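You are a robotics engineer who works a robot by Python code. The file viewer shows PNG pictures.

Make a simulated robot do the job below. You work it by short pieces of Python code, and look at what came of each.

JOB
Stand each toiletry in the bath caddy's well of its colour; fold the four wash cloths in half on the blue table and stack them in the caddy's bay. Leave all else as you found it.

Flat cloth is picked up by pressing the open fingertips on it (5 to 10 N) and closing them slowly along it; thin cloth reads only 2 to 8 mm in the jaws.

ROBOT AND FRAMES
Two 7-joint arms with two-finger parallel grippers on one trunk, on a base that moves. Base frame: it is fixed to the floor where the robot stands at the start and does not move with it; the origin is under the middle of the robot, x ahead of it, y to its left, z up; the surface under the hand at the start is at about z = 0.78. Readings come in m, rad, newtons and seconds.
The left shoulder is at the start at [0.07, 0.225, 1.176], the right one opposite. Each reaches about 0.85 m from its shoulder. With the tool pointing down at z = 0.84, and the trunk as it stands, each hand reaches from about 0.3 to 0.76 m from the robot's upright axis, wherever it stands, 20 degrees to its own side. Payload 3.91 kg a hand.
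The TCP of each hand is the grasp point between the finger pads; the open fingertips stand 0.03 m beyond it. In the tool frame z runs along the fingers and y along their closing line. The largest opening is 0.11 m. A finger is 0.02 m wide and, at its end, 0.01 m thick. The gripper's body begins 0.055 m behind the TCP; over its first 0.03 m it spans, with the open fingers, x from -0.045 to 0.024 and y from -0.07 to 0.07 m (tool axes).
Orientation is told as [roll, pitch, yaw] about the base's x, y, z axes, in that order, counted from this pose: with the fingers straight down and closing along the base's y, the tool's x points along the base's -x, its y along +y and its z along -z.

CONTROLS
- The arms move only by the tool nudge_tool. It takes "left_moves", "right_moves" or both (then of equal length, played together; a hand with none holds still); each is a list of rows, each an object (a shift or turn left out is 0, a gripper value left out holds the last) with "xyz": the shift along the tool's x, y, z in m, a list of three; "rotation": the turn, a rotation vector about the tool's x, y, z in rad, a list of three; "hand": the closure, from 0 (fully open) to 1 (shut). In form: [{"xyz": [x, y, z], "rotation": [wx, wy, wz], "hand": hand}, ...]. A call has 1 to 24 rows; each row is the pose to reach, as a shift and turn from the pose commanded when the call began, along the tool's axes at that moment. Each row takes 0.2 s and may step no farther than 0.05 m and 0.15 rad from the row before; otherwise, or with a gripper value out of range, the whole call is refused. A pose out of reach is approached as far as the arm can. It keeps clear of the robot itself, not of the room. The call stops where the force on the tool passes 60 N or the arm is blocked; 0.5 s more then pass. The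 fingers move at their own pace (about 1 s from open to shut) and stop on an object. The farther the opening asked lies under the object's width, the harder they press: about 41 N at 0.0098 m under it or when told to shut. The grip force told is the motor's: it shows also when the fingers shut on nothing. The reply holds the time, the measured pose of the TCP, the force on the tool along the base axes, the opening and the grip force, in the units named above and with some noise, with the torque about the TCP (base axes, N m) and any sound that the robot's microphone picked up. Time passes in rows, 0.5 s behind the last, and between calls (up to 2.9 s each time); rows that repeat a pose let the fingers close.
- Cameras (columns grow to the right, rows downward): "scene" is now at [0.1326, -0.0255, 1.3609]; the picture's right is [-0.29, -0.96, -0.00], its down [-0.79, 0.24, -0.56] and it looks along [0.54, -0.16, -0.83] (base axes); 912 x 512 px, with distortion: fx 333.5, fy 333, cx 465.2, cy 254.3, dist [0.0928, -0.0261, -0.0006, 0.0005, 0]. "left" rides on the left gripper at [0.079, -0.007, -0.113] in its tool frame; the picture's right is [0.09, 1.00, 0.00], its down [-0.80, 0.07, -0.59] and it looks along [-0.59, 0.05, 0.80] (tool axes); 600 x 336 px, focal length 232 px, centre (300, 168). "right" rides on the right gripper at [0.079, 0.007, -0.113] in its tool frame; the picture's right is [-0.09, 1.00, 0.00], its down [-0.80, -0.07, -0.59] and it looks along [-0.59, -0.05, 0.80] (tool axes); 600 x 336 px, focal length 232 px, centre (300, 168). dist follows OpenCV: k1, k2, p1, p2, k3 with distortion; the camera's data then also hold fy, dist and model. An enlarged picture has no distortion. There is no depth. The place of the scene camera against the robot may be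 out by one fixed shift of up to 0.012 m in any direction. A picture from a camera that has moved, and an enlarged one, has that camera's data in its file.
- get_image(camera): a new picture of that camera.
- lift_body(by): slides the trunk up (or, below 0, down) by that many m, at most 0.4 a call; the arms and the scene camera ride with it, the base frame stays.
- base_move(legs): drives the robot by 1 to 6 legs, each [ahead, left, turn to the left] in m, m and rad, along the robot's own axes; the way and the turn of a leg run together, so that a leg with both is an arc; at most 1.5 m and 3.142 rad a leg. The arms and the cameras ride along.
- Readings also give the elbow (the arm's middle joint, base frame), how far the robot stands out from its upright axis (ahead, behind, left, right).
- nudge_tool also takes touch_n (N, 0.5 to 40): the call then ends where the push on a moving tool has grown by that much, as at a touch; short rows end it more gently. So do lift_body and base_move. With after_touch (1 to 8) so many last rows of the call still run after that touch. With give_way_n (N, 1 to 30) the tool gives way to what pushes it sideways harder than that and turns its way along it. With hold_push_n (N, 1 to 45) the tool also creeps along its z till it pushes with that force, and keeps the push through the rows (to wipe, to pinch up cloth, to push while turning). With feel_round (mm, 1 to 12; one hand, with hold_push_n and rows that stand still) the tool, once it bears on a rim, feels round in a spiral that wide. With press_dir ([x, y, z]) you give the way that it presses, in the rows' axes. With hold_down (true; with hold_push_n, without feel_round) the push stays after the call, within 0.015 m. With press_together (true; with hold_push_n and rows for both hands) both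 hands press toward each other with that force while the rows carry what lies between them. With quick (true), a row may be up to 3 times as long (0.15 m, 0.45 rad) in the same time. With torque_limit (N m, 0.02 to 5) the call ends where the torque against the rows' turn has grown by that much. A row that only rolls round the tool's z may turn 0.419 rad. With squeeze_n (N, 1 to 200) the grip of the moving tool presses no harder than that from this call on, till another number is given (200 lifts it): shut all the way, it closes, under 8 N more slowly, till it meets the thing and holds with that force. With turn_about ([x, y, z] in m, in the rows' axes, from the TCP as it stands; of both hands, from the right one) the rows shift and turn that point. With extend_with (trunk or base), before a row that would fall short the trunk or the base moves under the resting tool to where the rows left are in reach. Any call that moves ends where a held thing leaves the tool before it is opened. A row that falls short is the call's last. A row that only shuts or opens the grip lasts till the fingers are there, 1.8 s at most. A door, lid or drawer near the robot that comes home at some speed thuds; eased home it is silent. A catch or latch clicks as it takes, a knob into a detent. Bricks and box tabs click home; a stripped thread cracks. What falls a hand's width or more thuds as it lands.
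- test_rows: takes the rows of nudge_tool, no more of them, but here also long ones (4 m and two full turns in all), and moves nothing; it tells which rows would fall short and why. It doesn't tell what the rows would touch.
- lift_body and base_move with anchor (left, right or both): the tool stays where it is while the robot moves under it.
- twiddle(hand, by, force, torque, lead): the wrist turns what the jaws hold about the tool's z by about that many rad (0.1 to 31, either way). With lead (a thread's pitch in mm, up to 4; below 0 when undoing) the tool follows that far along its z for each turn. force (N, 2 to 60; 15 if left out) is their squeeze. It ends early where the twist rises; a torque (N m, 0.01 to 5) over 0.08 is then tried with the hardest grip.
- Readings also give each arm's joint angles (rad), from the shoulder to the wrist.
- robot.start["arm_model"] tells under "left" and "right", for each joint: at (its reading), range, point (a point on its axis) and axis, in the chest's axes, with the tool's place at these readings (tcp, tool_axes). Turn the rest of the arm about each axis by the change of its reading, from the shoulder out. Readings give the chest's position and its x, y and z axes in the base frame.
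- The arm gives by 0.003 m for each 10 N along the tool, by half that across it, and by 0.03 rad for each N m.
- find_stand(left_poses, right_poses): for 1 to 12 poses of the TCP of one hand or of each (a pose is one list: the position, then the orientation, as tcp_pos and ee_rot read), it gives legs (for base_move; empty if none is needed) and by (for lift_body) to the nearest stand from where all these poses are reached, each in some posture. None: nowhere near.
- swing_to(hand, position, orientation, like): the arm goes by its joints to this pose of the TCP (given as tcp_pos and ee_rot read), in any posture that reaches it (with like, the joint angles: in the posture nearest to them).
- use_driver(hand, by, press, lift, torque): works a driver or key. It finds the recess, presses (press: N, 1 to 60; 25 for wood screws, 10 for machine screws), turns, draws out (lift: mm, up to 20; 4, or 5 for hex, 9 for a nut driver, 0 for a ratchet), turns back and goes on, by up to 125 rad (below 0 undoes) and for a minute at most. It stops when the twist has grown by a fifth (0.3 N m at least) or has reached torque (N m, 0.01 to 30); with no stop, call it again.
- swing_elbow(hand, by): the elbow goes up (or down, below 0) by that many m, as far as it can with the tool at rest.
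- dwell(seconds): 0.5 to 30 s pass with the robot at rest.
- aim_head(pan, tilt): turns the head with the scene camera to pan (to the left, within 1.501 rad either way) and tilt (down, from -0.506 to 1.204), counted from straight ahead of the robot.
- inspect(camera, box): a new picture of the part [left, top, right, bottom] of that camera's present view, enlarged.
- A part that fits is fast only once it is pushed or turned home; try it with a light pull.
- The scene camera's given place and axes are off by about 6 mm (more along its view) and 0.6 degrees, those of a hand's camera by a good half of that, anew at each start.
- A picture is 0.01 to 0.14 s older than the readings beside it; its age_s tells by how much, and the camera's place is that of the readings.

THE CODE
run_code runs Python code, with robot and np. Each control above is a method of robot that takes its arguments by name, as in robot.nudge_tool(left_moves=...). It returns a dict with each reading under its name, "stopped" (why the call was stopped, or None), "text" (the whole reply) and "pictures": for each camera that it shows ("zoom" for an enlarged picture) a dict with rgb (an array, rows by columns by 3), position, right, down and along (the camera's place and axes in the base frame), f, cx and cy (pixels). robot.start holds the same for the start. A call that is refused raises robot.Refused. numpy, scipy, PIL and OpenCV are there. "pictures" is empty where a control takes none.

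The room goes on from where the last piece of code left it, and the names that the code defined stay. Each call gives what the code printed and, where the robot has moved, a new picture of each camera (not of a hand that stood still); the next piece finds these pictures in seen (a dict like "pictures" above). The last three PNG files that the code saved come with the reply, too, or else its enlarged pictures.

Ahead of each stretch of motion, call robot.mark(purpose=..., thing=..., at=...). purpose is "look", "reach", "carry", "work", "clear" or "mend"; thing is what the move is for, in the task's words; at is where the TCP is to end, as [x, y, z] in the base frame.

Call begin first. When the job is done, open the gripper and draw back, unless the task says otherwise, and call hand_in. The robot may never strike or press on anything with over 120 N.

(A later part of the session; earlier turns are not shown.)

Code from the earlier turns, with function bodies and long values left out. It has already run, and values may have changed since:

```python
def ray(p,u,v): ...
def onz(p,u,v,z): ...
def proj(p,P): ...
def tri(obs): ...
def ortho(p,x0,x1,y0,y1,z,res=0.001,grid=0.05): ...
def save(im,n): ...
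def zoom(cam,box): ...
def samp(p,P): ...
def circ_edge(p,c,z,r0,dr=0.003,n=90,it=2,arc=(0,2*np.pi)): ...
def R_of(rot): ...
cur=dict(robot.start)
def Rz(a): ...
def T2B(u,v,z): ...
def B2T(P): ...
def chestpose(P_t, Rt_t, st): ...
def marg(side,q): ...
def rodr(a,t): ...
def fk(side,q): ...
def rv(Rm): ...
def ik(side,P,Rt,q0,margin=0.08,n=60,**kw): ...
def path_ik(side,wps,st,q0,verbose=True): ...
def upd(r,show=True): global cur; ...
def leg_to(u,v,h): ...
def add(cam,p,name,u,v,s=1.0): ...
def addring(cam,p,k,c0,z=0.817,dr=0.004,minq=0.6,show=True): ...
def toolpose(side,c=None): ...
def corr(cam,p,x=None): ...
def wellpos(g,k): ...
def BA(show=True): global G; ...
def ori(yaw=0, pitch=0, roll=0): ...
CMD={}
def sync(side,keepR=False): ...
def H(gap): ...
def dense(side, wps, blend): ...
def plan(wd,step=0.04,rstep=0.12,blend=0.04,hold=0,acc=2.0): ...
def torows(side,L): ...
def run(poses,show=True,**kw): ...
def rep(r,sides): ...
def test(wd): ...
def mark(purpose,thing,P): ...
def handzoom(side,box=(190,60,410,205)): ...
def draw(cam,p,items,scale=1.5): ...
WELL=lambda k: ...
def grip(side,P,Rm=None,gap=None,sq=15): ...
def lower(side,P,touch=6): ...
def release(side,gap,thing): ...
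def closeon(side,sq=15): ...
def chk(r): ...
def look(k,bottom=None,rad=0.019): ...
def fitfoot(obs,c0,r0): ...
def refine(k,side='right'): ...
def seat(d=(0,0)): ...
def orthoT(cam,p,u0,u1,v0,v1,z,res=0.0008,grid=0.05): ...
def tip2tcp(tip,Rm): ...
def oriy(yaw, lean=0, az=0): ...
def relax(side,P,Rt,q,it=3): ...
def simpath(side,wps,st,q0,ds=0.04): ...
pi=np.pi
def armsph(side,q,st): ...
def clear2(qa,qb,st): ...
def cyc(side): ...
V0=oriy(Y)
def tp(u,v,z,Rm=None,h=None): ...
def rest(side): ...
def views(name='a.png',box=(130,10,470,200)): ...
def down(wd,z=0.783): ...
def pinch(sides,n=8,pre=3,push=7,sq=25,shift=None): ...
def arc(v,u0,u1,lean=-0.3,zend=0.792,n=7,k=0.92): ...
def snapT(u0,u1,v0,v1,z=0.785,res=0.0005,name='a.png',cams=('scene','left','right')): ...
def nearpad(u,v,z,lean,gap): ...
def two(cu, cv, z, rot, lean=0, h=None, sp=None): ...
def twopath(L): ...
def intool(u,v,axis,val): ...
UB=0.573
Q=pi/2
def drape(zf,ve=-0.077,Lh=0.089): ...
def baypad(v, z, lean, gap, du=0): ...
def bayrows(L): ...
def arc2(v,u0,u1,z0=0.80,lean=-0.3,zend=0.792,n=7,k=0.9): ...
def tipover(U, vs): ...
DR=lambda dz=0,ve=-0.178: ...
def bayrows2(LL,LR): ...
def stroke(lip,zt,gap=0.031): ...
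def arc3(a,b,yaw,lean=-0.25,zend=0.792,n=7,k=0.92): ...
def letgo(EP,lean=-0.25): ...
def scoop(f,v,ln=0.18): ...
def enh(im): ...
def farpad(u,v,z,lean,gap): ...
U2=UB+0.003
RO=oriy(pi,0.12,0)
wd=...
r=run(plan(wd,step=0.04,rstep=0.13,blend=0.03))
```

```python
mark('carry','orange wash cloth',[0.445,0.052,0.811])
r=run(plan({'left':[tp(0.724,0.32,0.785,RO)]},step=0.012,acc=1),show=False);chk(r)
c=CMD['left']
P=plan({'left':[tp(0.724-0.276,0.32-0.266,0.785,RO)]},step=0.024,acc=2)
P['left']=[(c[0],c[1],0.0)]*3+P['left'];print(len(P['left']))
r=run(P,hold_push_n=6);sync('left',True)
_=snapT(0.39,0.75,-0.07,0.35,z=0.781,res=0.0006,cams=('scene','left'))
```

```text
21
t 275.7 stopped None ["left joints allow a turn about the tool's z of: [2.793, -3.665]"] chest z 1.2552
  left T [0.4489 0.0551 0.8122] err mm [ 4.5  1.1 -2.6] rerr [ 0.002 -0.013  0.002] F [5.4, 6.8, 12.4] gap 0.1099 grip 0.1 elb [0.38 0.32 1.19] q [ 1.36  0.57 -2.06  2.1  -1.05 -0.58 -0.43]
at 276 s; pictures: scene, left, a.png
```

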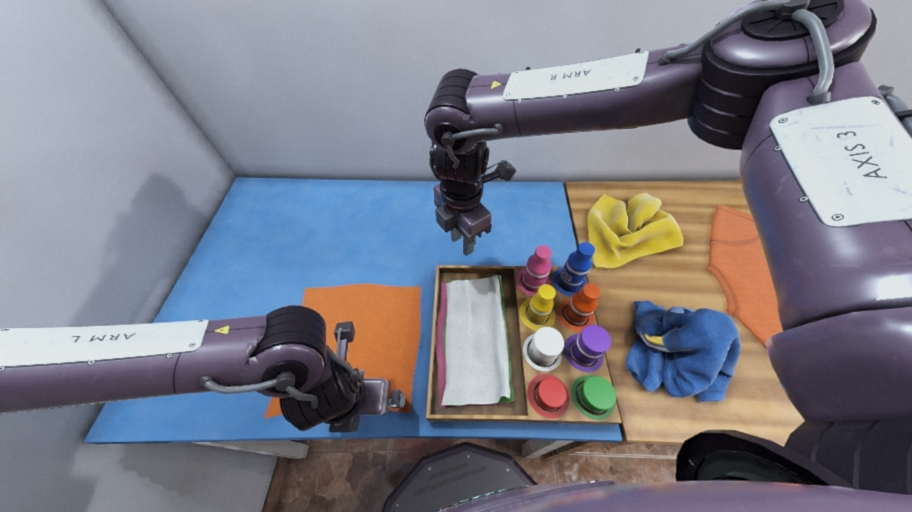

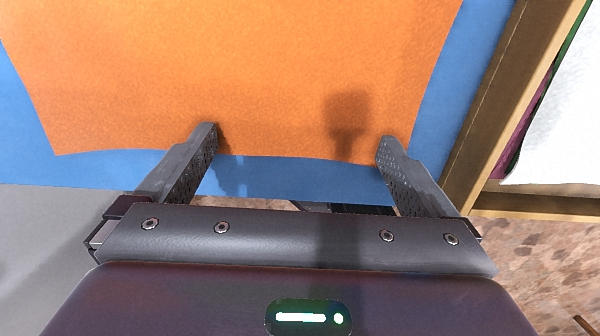

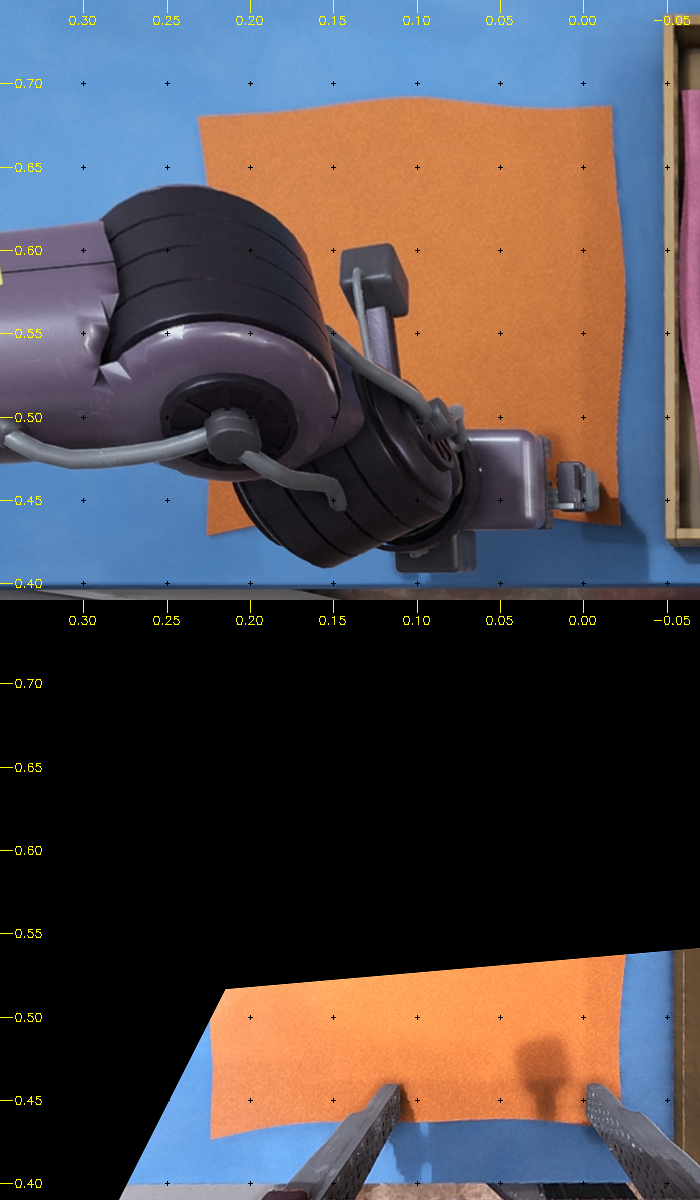

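```python
mark('reach','orange wash cloth',[0.654,0.106,0.811])
h=H(0.046)
wd={'left':[tp(0.452,0.06,0.815,RO,0.1),tp(0.56,0.17,0.845,oriy(2.3,0.04),H(0.07)),tp(0.645,0.205,0.83,V0,h),tp(0.652,0.205,0.80,V0,h)],
    'right':[tp(0.718,-0.108,0.89,oriy(2.15)),tp(0.69,-0.06,0.875,oriy(1.85),h),tp(0.658,0.004,0.835,V0,h),tp(0.656,0.007,0.80,V0,h)]}
r=run(plan(wd,step=0.04,rstep=0.14,blend=0.025));chk(r)
_=snapT(0.58,0.72,-0.07,0.27,z=0.781,res=0.0004,cams=('left','right'))
test({s:[tp(0.665,v,0.995),tp(0.545,v,0.86),tp(0.62,v,0.79)] for s,v in (('left',0.205),('right',0.007))})
```

```text
t 279.8 stopped None ["left joints allow a turn about the tool's z of: [0.698, -5.934]", "right joints allow a turn about the tool's z of: [1.745, -4.887]"] chest z 1.2558
  left T [0.6493 0.2031 0.8254] err mm [-2.7 -1.9 -4.6] rerr [-0.003 -0.     0.004] F [0.0, 0.3, 0.7] gap 0.0459 grip 0.0 elb [0.42 0.29 1.25] q [ 1.6   0.41 -2.23  1.3  -0.94  0.19 -2.49]
  right T [0.6559 0.0076 0.8295] err mm [-0.1  0.6 -0.5] rerr [-0.002  0.002 -0.   ] F [1.0, -0.4, 1.6] gap 0.0466 grip 0.0 elb [ 0.6  -0.25  1.2 ] q [ 1.42  0.11 -1.91  1.22 -1.19 -0.03  1.43]
every row is in reach
at 280 s; pictures: scene, right, left, a.png
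```

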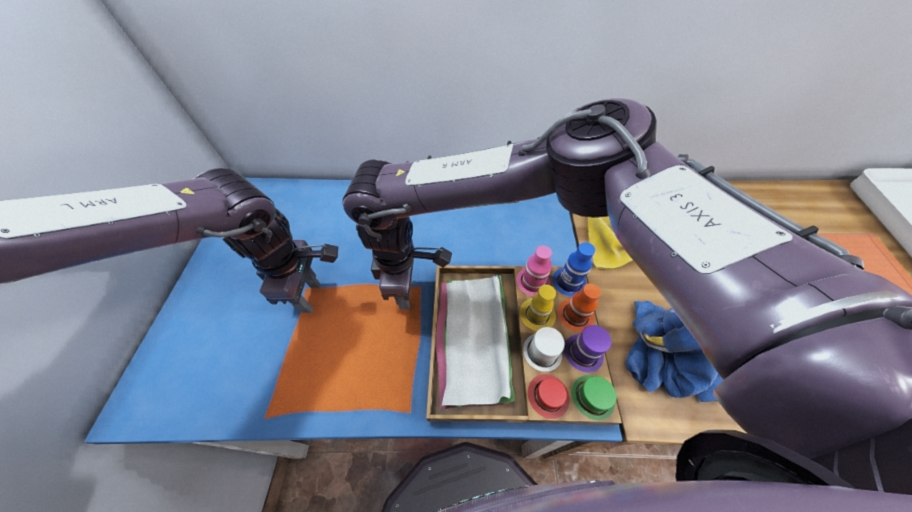

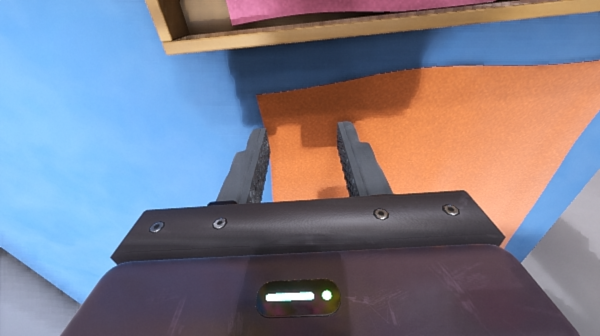

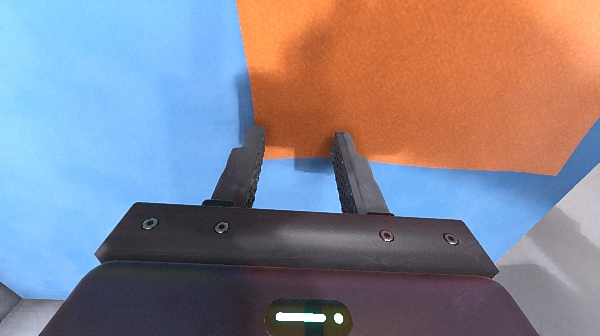

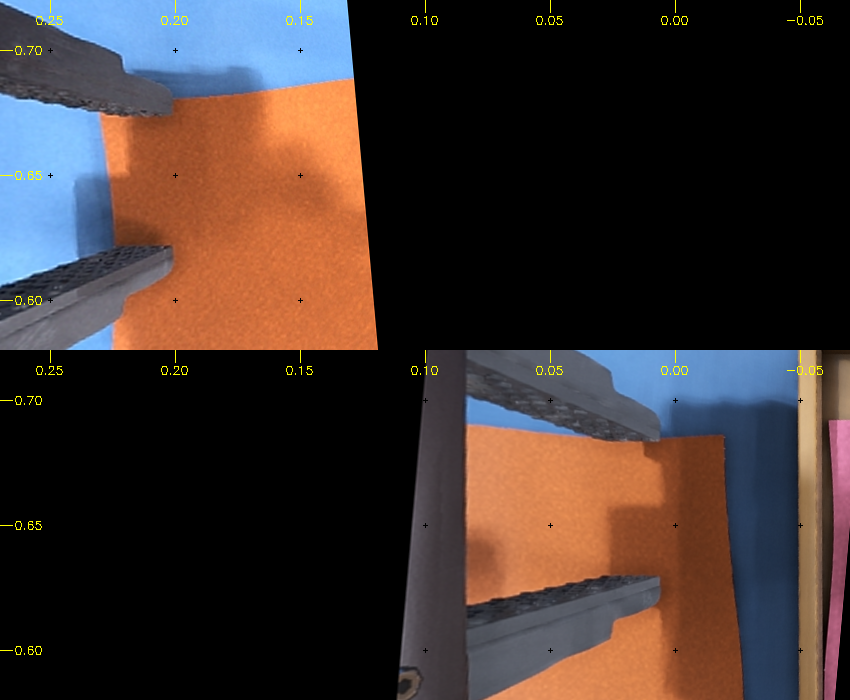

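```python
for s in ('left','right'): sync(s,True)
mark('work','orange wash cloth',[0.62,0.106,0.82])
down({'left':(0.652,0.205,V0),'right':(0.656,0.007,V0)},z=0.785)
r=pinch(('left','right'))
views('b.png',box=(230,60,380,170))
assert cur['left_finger_gap']>0.001 and cur['right_finger_gap']>0.001
VO={'left':(0.205,-0.002),'right':(0.007,0.002)}
r=run(plan({s:[tp(0.654+du,v,0.85),tp(0.668+du,v,0.94),tp(0.672+du,v,0.994)] for s,(v,du) in VO.items()},step=0.025,blend=0.03));chk(r)
views();save(zoom('scene',(200,150,480,400))['rgb'],'c.png')
```

```text
t 286.5 stopped None ["left joints allow a turn about the tool's z of: [0.698, -5.934]", "right joints allow a turn about the tool's z of: [1.92, -4.887]"] chest z 1.2558
  left T [0.6502 0.2048 0.8115] err mm [-1.8 -0.2 -3.5] rerr [ 0.     0.007 -0.003] F [-4.5, -2.2, 9.6] gap 0.0022 grip 40.9 elb [0.43 0.28 1.24] q [ 1.57  0.38 -2.25  1.24 -0.92  0.2  -2.52]
  right T [0.6561 0.0072 0.8114] err mm [ 0.1  0.2 -3.6] rerr [ 0.007 -0.005 -0.   ] F [0.6, -1.5, 7.1] gap 0.0026 grip 25.3 elb [ 0.6  -0.25  1.19] q [ 1.38  0.1  -1.92  1.18 -1.15 -0.04  1.4 ]
t 289.2 stopped None ["left joints allow a turn about the tool's z of: [0.698, -5.585]", "right joints allow a turn about the tool's z of: [1.396, -4.887]"] chest z 1.2556
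  left T [0.6721 0.2049 1.0211] err mm [ 2.1 -0.1 -2.9] rerr [ 0.     0.002 -0.003] F [-0.2, -1.1, 0.0] gap 0.0022 grip 25.3 elb [0.4  0.29 1.36] q [ 1.98  0.45 -2.14  1.4  -1.25  0.42 -2.52]
  right T [0.6743 0.0067 1.0213] err mm [ 0.3 -0.3 -2.7] rerr [ 0.005 -0.002  0.001] F [0.4, 1.1, -0.9] gap 0.0026 grip 24.8 elb [ 0.59 -0.27  1.36] q [ 1.95  0.14 -2.    1.45 -1.24  0.4   1.59]
at 291 s; pictures: scene, right, left, b.png, a.png, c.png
```

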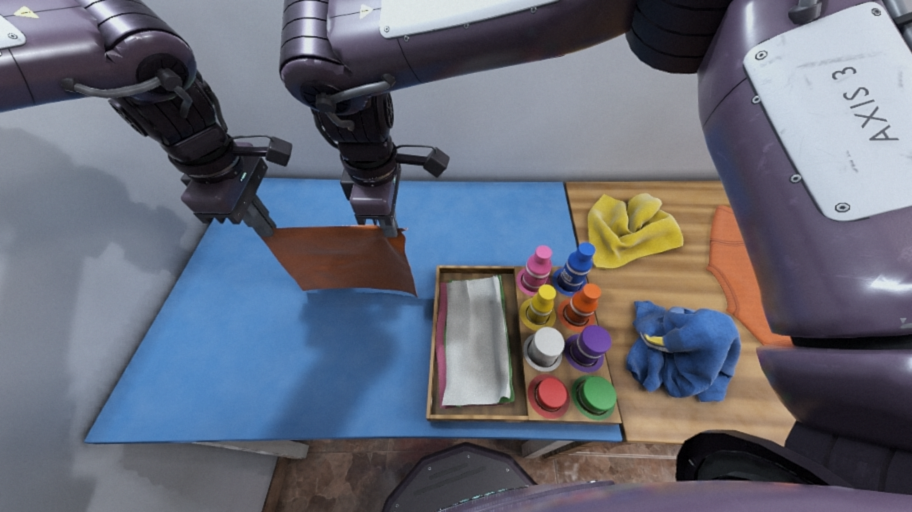

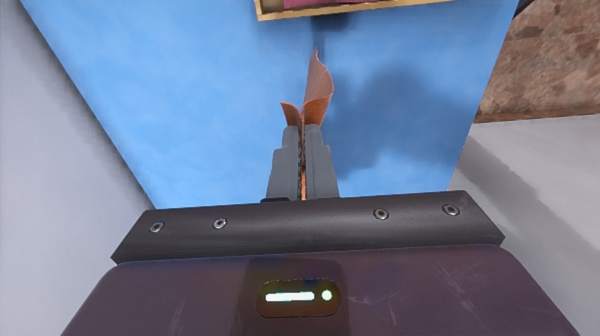

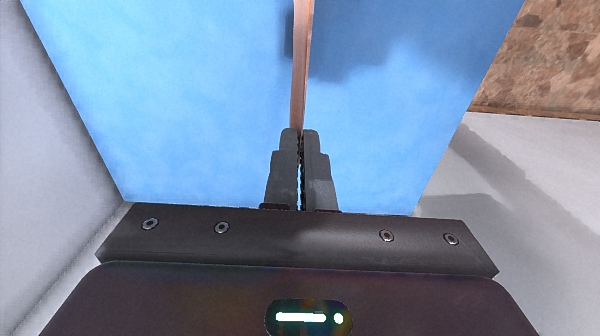

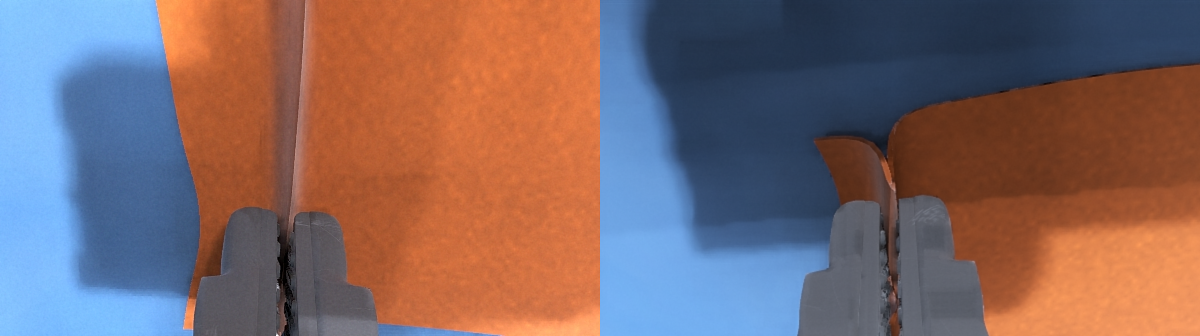

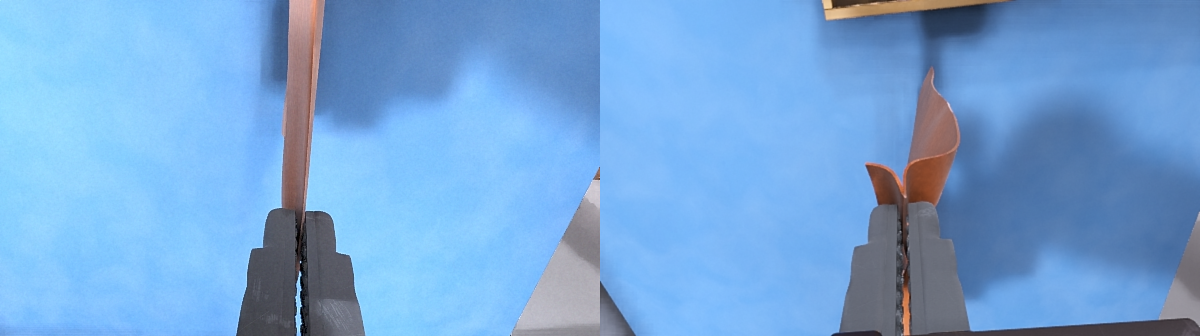

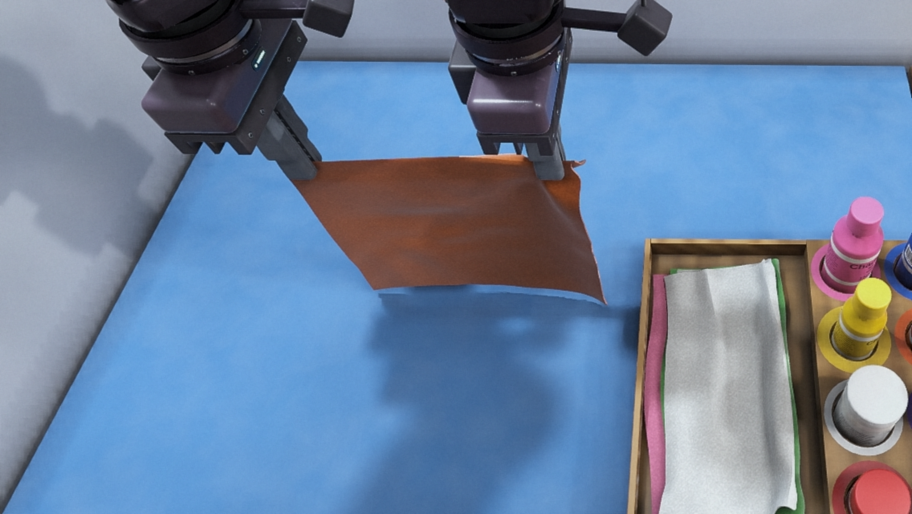

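```python
for s in ('left','right'): sync(s,True)
pts=[(0.648,0.975),(0.603,0.933),(0.548,0.872),(0.548,0.853),(0.575,0.843),(0.602,0.820),(0.615,0.793)]
r=run(plan({s:[tp(u+du,v,z) for u,z in pts] for s,(v,du) in VO.items()},step=0.019,blend=0.015));chk(r)
views('b.png')
_=snapT(0.50,0.70,-0.07,0.27,z=0.781,res=0.0004)
```

```text
t 295.3 stopped None ["left joints allow a turn about the tool's z of: [0.698, -5.76]", "right joints allow a turn about the tool's z of: [1.571, -4.887]"] chest z 1.2574
  left T [0.612  0.2053 0.8228] err mm [-1.   0.3 -0.2] rerr [ 0.     0.002 -0.003] F [0.9, -1.1, 0.5] gap 0.0022 grip 25.2 elb [0.4  0.31 1.26] q [ 1.61  0.51 -2.24  1.46 -0.93  0.1  -2.47]
  right T [0.6161 0.0073 0.8234] err mm [-0.9  0.3  0.4] rerr [0.003 0.    0.002] F [0.0, 0.3, 2.2] gap 0.0026 grip 24.9 elb [ 0.6  -0.24  1.25] q [ 1.57  0.04 -2.17  1.41 -0.97  0.09  1.69]
at 295 s; pictures: scene, right, left, b.png, a.png
```

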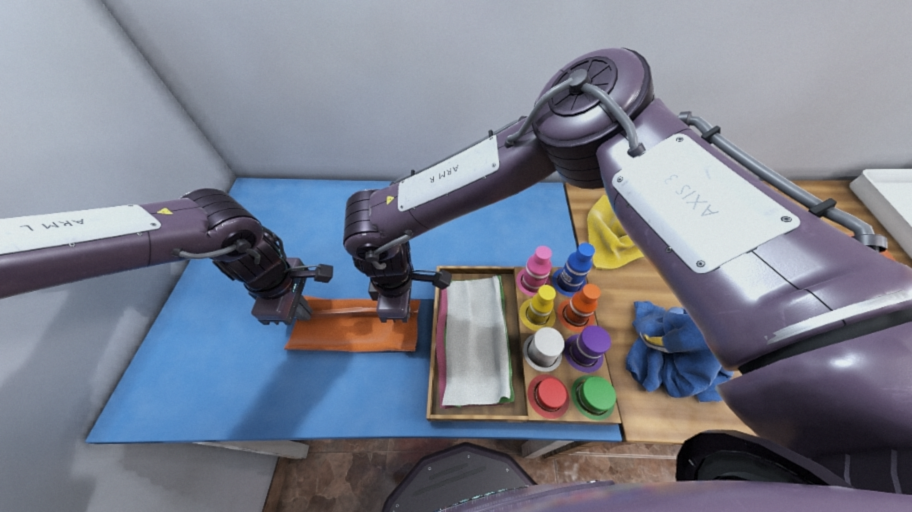

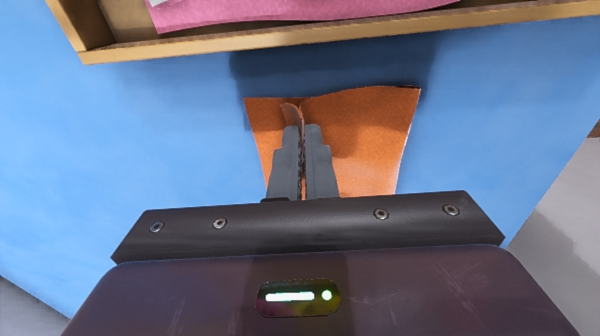

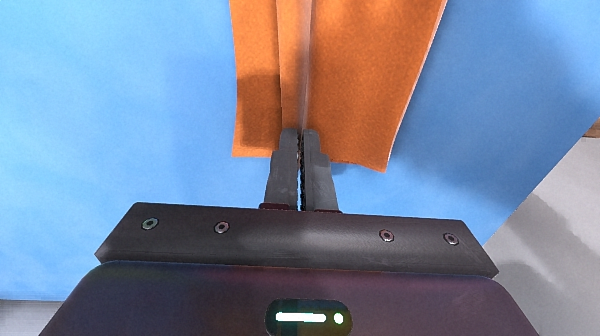

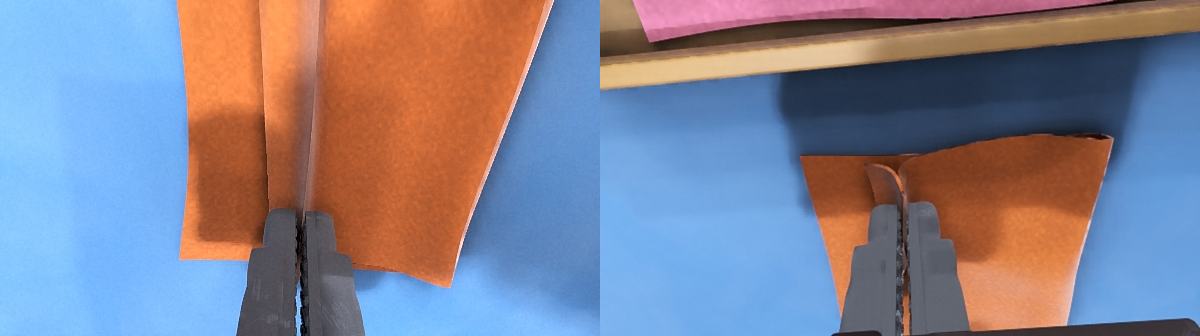

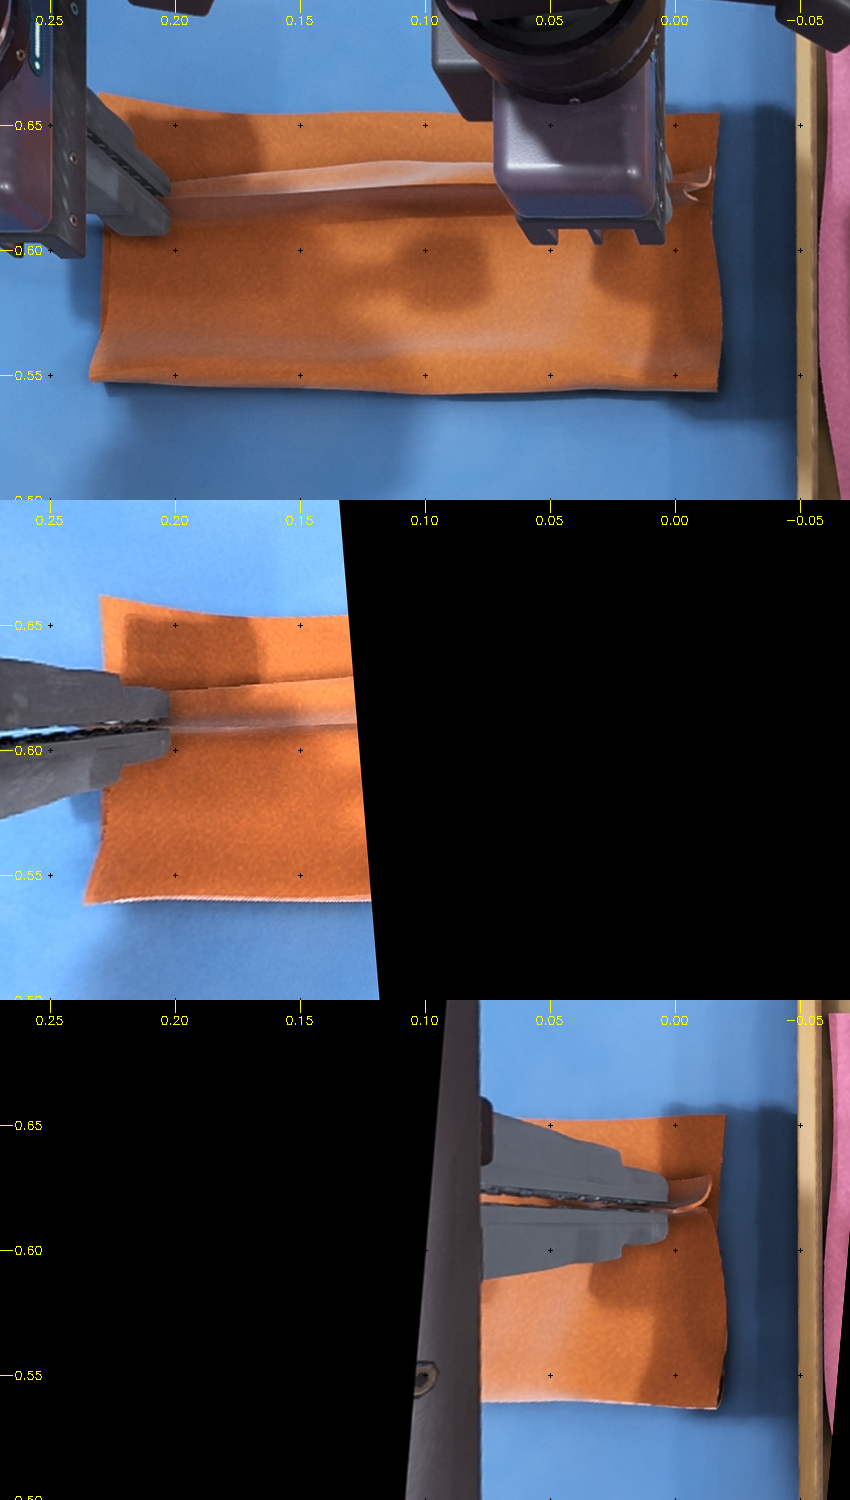

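```python
r=run(plan({'left':[tp(0.617,0.205,0.786)],'right':[tp(0.616,0.007,0.786)]},step=0.006,acc=1),show=False);chk(r)
poses={}
for s in ('left','right'):
    c=CMD[s];L=[(c[0],c[1],1.0)]*2
    for g in (0.014,0.021,0.028,0.035,0.042,0.047): L.append((c[0]+[(g-0.003)/2,0,0],c[1],H(g)))
    poses[s]=L+[L[-1]]
r=run(poses,hold_push_n=4)
views('b.png')
for s in ('left','right'): sync(s,True)
mark('reach','folded orange wash cloth',[0.57,0.106,0.812])
r=run(plan({s:[(CMD[s][0]+[0,0,0.03],),tp(0.575,v,0.825,V0,H(0.034)),tp(0.557,v,0.808)] for s,v in (('left',0.2045),('right',0.0075))},step=0.025,blend=0.015));chk(r)
_=snapT(0.50,0.70,-0.07,0.27,z=0.785,res=0.0004)
```

```text
t 298.2 stopped None ["left joints allow a turn about the tool's z of: [0.698, -5.934]", "right joints allow a turn about the tool's z of: [1.745, -4.887]"] chest z 1.2574
  left T [0.6386 0.2056 0.8156] err mm [-0.4  0.6 -0.4] rerr [-0.    -0.004 -0.003] F [-0.2, 0.6, -0.3] gap 0.0466 grip 0.0 elb [0.41 0.29 1.25] q [ 1.58  0.44 -2.24  1.32 -0.92  0.15 -2.5 ]
  right T [0.6378 0.0066 0.8163] err mm [-0.2 -0.4  0.3] rerr [-0.003 -0.     0.002] F [-0.7, 1.5, -0.4] gap 0.047 grip 0.0 elb [ 0.6  -0.23  1.24] q [ 1.55  0.03 -2.18  1.32 -0.97  0.12  1.62]
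t 300.1 stopped None ["left joints allow a turn about the tool's z of: [0.698, -5.585]", "right joints allow a turn about the tool's z of: [1.396, -5.061]"] chest z 1.2535
  left T [0.5567 0.2044 0.8386] err mm [-0.3 -0.1  0.6] rerr [-0.002  0.004 -0.005] F [0.8, 0.8, 0.3] gap 0.0337 grip 0.1 elb [0.36 0.34 1.27] q [ 1.68  0.67 -2.24  1.72 -0.96  0.   -2.42]
  right T [0.5569 0.0078 0.8383] err mm [-0.1  0.3  0.3] rerr [-0.004  0.002  0.004] F [0.6, -1.4, -0.1] gap 0.0352 grip 0.1 elb [ 0.6  -0.23  1.25] q [ 1.6   0.04 -2.11  1.6  -1.03  0.01  1.85]
at 300 s; pictures: scene, right, left, b.png, a.png
```

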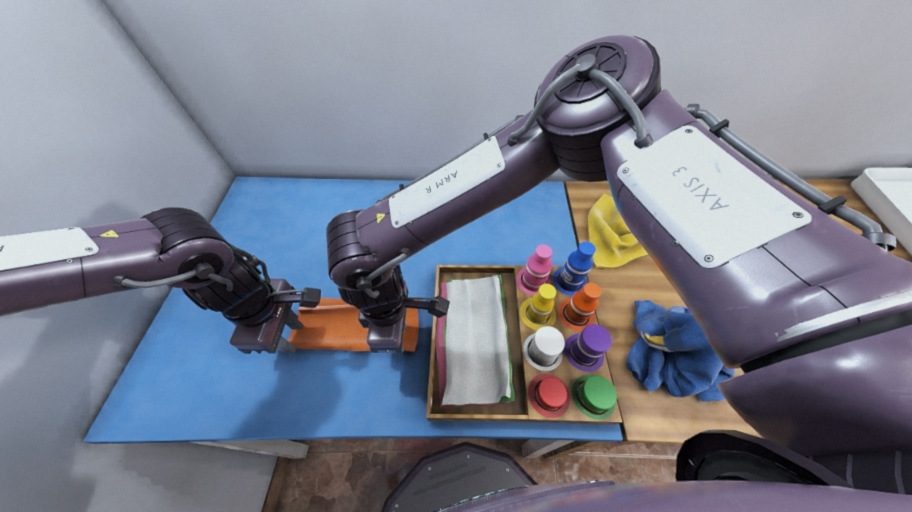

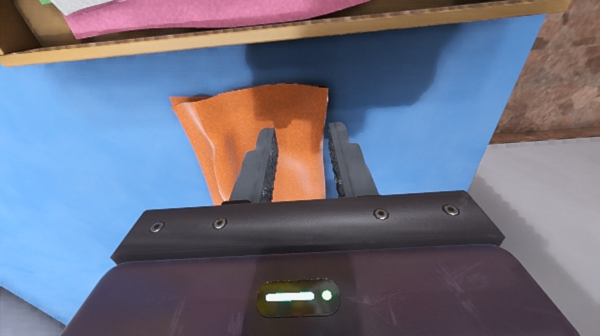

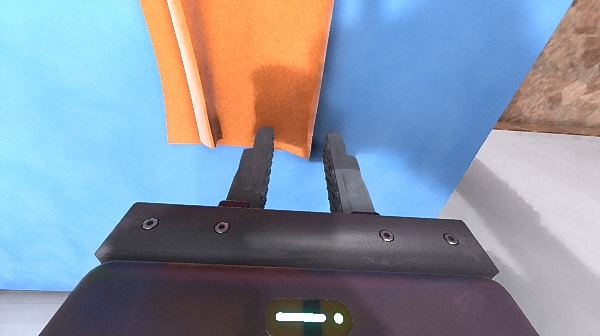

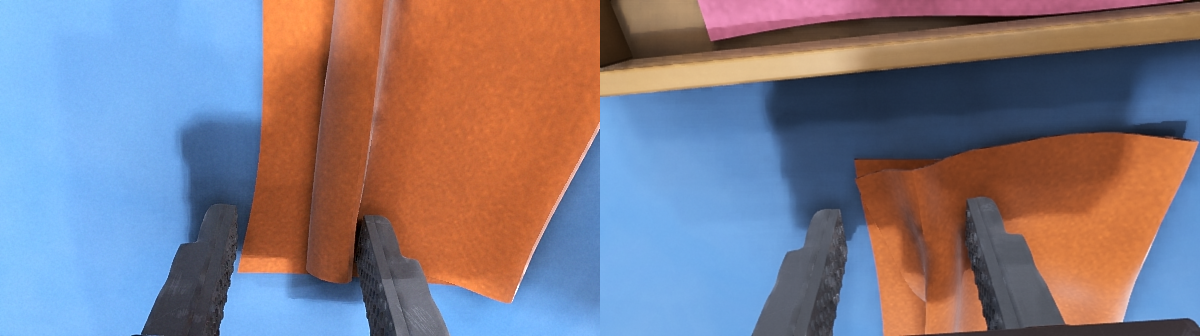

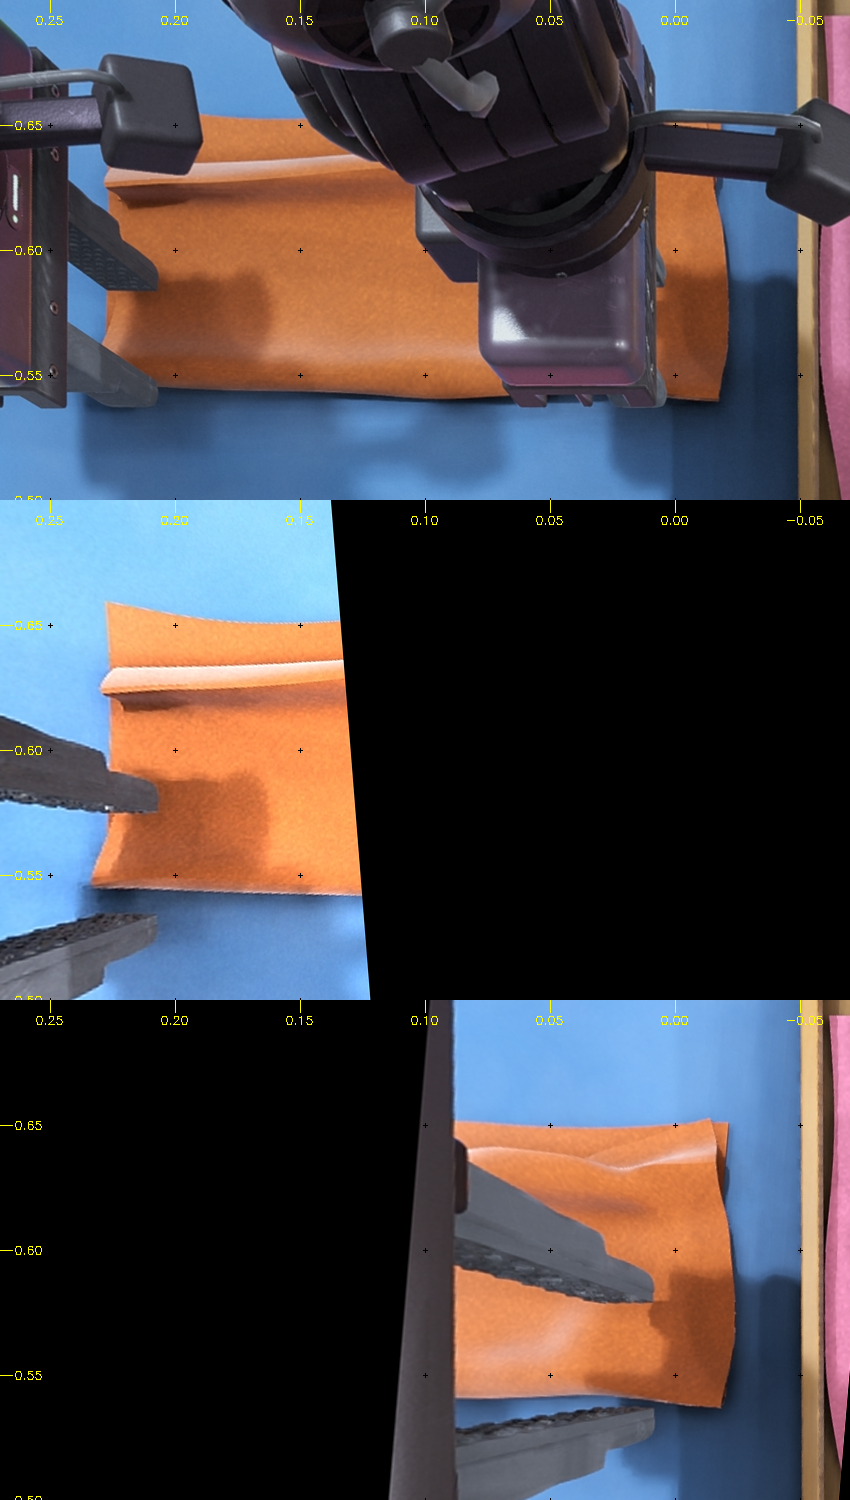

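```python
down({'left':(0.558,0.2035,V0),'right':(0.5525,0.0065,V0)},z=0.786)
r=pinch(('left','right'),shift=(0.015,0,0))
views('b.png')
assert cur['left_finger_gap']>0.001 and cur['right_finger_gap']>0.001
mark('carry','folded orange wash cloth',[0.573,-0.176,0.85])
r=run(plan(twopath([(0.578,0.104,0.83,-0.02),(0.592,0.10,0.885,0.03),(0.592,0.075,0.928,0.35),(0.585,0.04,0.935,0.75),(0.578,0.0,0.938,1.2),(UB,-0.06,0.938,Q),(UB,-0.082,0.935,Q),(UB,-0.080,0.922,Q)]),step=0.028,rstep=0.12,blend=0.03));chk(r)
views()
```

```text
t 304.6 stopped None ["left joints allow a turn about the tool's z of: [0.698, -5.76]", "right joints allow a turn about the tool's z of: [1.396, -5.061]"] chest z 1.2531
  left T [0.5725 0.2023 0.8124] err mm [-0.5 -1.2 -3.6] rerr [-0.005 -0.004 -0.003] F [-0.1, -2.9, 5.0] gap 0.003 grip 24.2 elb [0.37 0.34 1.24] q [ 1.56  0.64 -2.16  1.6  -0.97 -0.02 -2.48]
  right T [0.5664 0.0089 0.8122] err mm [-1.1  2.4 -3.8] rerr [ 0.004  0.003 -0.   ] F [-3.6, 0.1, 5.8] gap 0.0022 grip 25.6 elb [ 0.6  -0.23  1.23] q [ 1.54  0.03 -2.15  1.52 -0.99  0.    1.79]
t 309.3 stopped None ["left joints allow a turn about the tool's z of: [3.316, -2.967]", "right joints allow a turn about the tool's z of: [3.142, -3.142]"] chest z 1.2548
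  left T [ 0.4751 -0.0798  0.9498] err mm [ 0.6  0.2 -2.2] rerr [-0.002 -0.003 -0.002] F [2.4, 0.1, 0.7] gap 0.0026 grip 23.5 elb [0.46 0.19 1.32] q [ 1.8   0.06 -1.88  2.04 -1.2   0.06  0.1 ]
  right T [ 0.6729 -0.0836  0.9491] err mm [ 1.4 -3.6 -2.9] rerr [ 0.     0.003 -0.002] F [-4.1, -1.1, 1.9] gap 0.0022 grip 25.4 elb [ 0.6  -0.33  1.35] q [ 1.94  0.36 -2.2   1.7  -1.04  0.28  0.04]
at 310 s; pictures: scene, right, left, b.png, a.png
```

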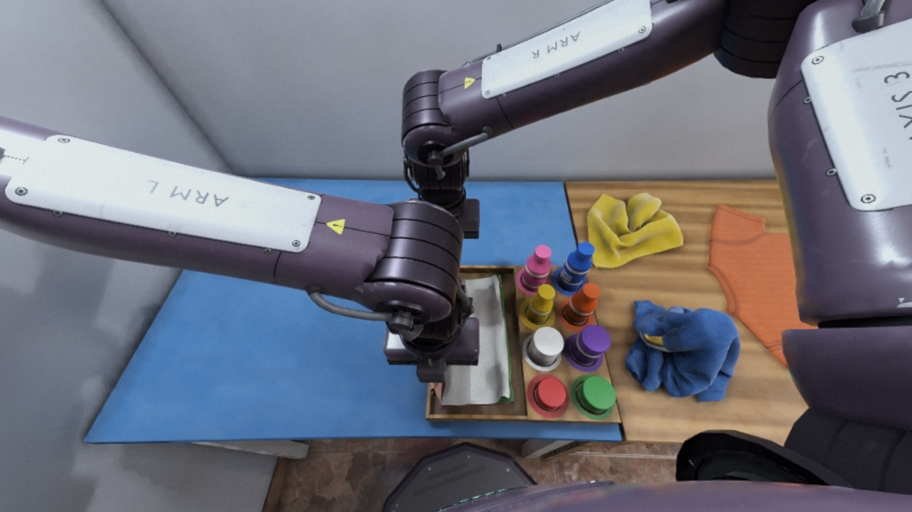

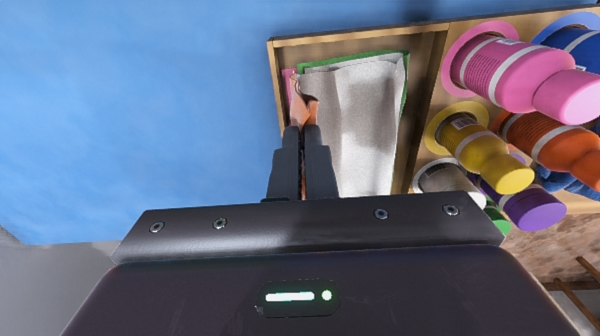

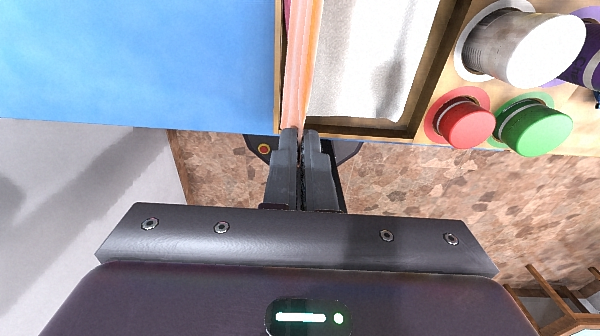

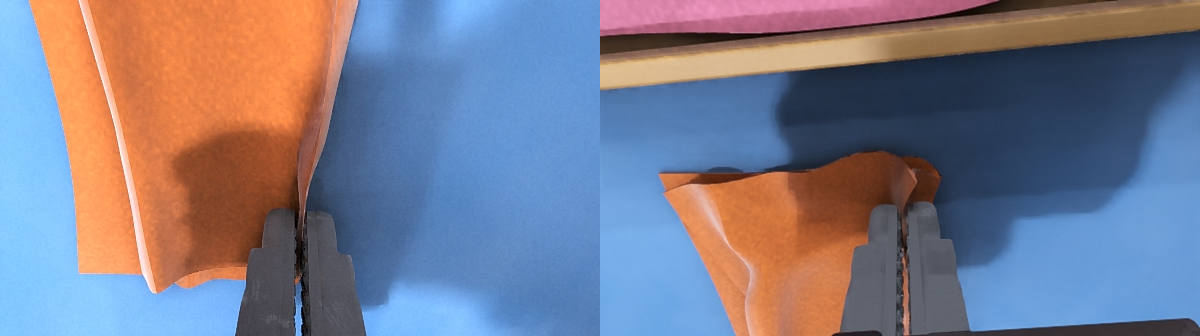

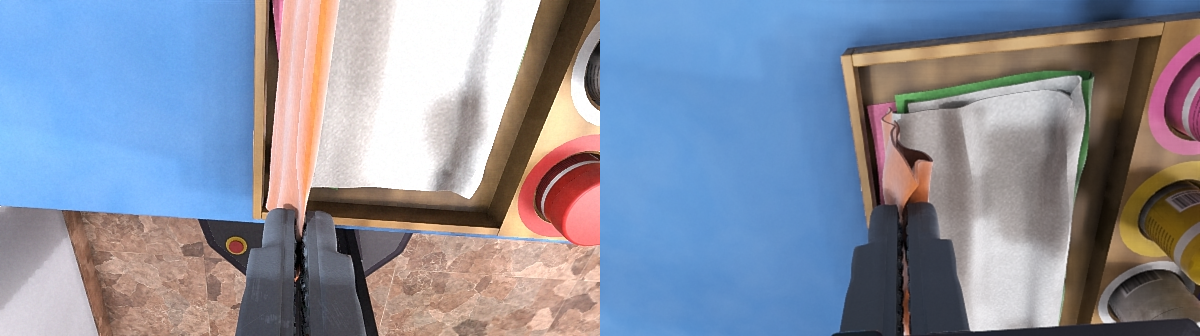

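```python
for s in ('left','right'): sync(s,True)
r=run(plan(twopath([(UB,-0.083,0.899,Q,0.0),(UB,-0.101,0.883,Q,0.04),(UB,-0.137,0.854,Q,0.1),(UB,-0.161,0.829,Q,0.14),(UB,-0.168,0.818,Q,0.16)]),step=0.016,blend=0.012));chk(r)
views()
_=snapT(0.40,0.75,-0.26,-0.03,z=0.81,res=0.0005,cams=('left','right'),name='b.png')
```

```text
t 313.7 stopped None ["left joints allow a turn about the tool's z of: [1.92, -3.316]", "right joints allow a turn about the tool's z of: [3.142, -2.967]"] chest z 1.2545
  left T [ 0.4735 -0.1616  0.8473] err mm [-1.   1.6 -0.3] rerr [ 0.005 -0.002 -0.   ] F [3.0, 0.1, 0.6] gap 0.0026 grip 23.9 elb [0.48 0.14 1.23] q [ 1.53 -0.13 -2.04  1.78 -0.97 -0.14 -0.  ]
  right T [ 0.6711 -0.162   0.8478] err mm [-0.4  1.2  0.2] rerr [ 0.008  0.002 -0.002] F [-2.3, -1.9, -1.6] gap 0.0022 grip 25.1 elb [ 0.61 -0.35  1.28] q [ 1.7   0.42 -2.24  1.63 -1.09  0.06 -0.09]
at 314 s; pictures: scene, right, left, a.png, b.png
```

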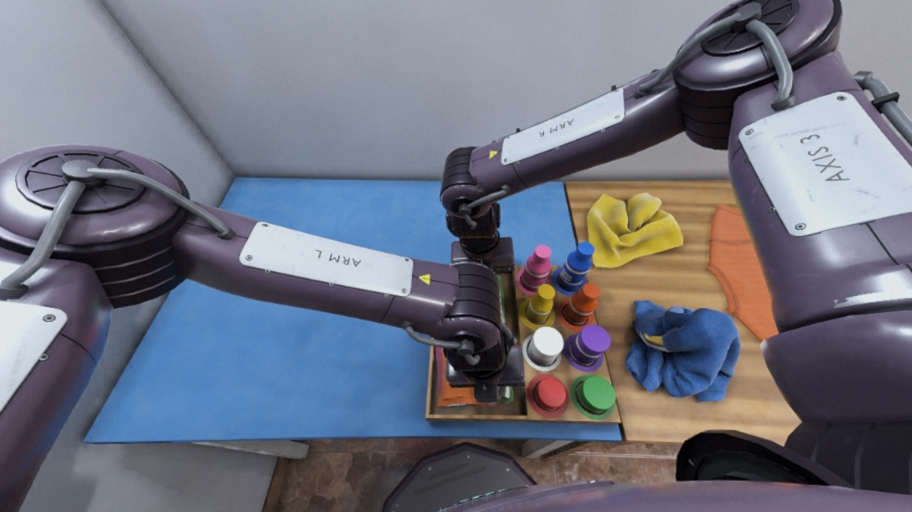

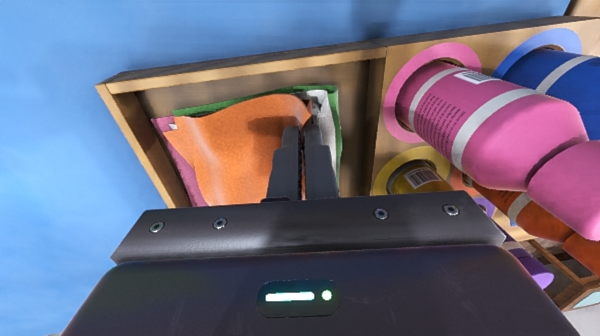

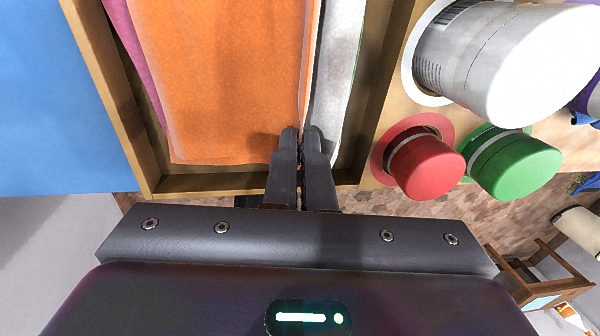

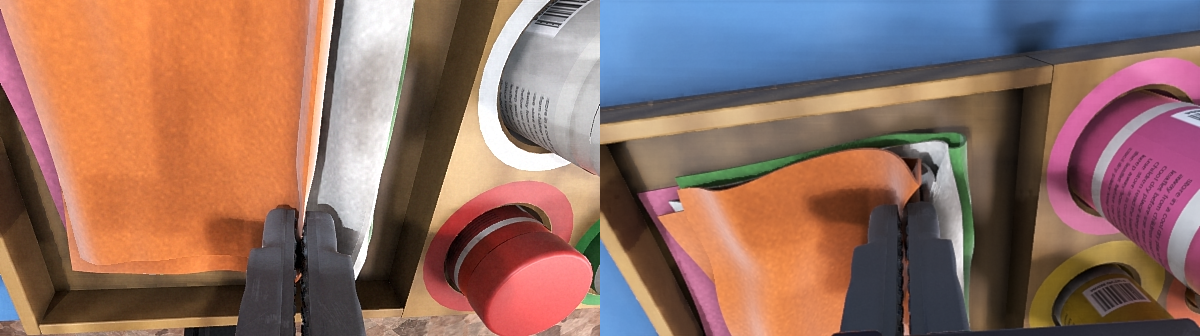

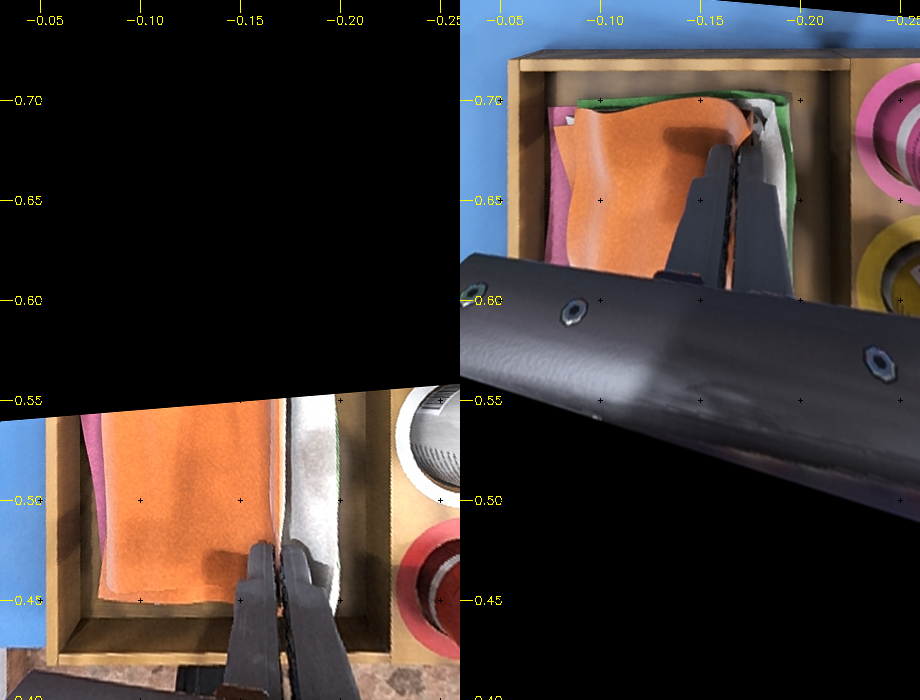

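```python
for s in ('left','right'): sync(s,True)
mark('clear','folded orange wash cloth',[0.573,-0.185,0.85])
r=run(bayrows([(-0.167,0.818,0.17,0.016),(-0.167,0.818,0.18,0.024),(-0.168,0.818,0.19,0.031),(-0.172,0.819,0.21,0.031),(-0.177,0.820,0.23,0.031),(-0.180,0.821,0.25,0.031)]));chk(r)
views()
```

```text
t 315.5 stopped None ["left joints allow a turn about the tool's z of: [1.92, -3.316]", "right joints allow a turn about the tool's z of: [3.142, -2.967]"] chest z 1.2545
  left T [ 0.4746 -0.1882  0.8538] err mm [ 0.1 -0.6 -0.1] rerr [ 0.002 -0.    -0.002] F [-0.1, -0.4, -0.2] gap 0.0307 grip 0.2 elb [0.48 0.14 1.23] q [ 1.51 -0.12 -2.01  1.77 -0.91 -0.14 -0.03]
  right T [ 0.6717 -0.1875  0.8542] err mm [0.2 0.1 0.3] rerr [ 0.006  0.005 -0.004] F [-0.4, 0.5, -0.4] gap 0.0314 grip 0.1 elb [ 0.61 -0.35  1.28] q [ 1.72  0.41 -2.27  1.63 -1.17  0.08 -0.09]
at 316 s; pictures: scene, right, left, a.png
```

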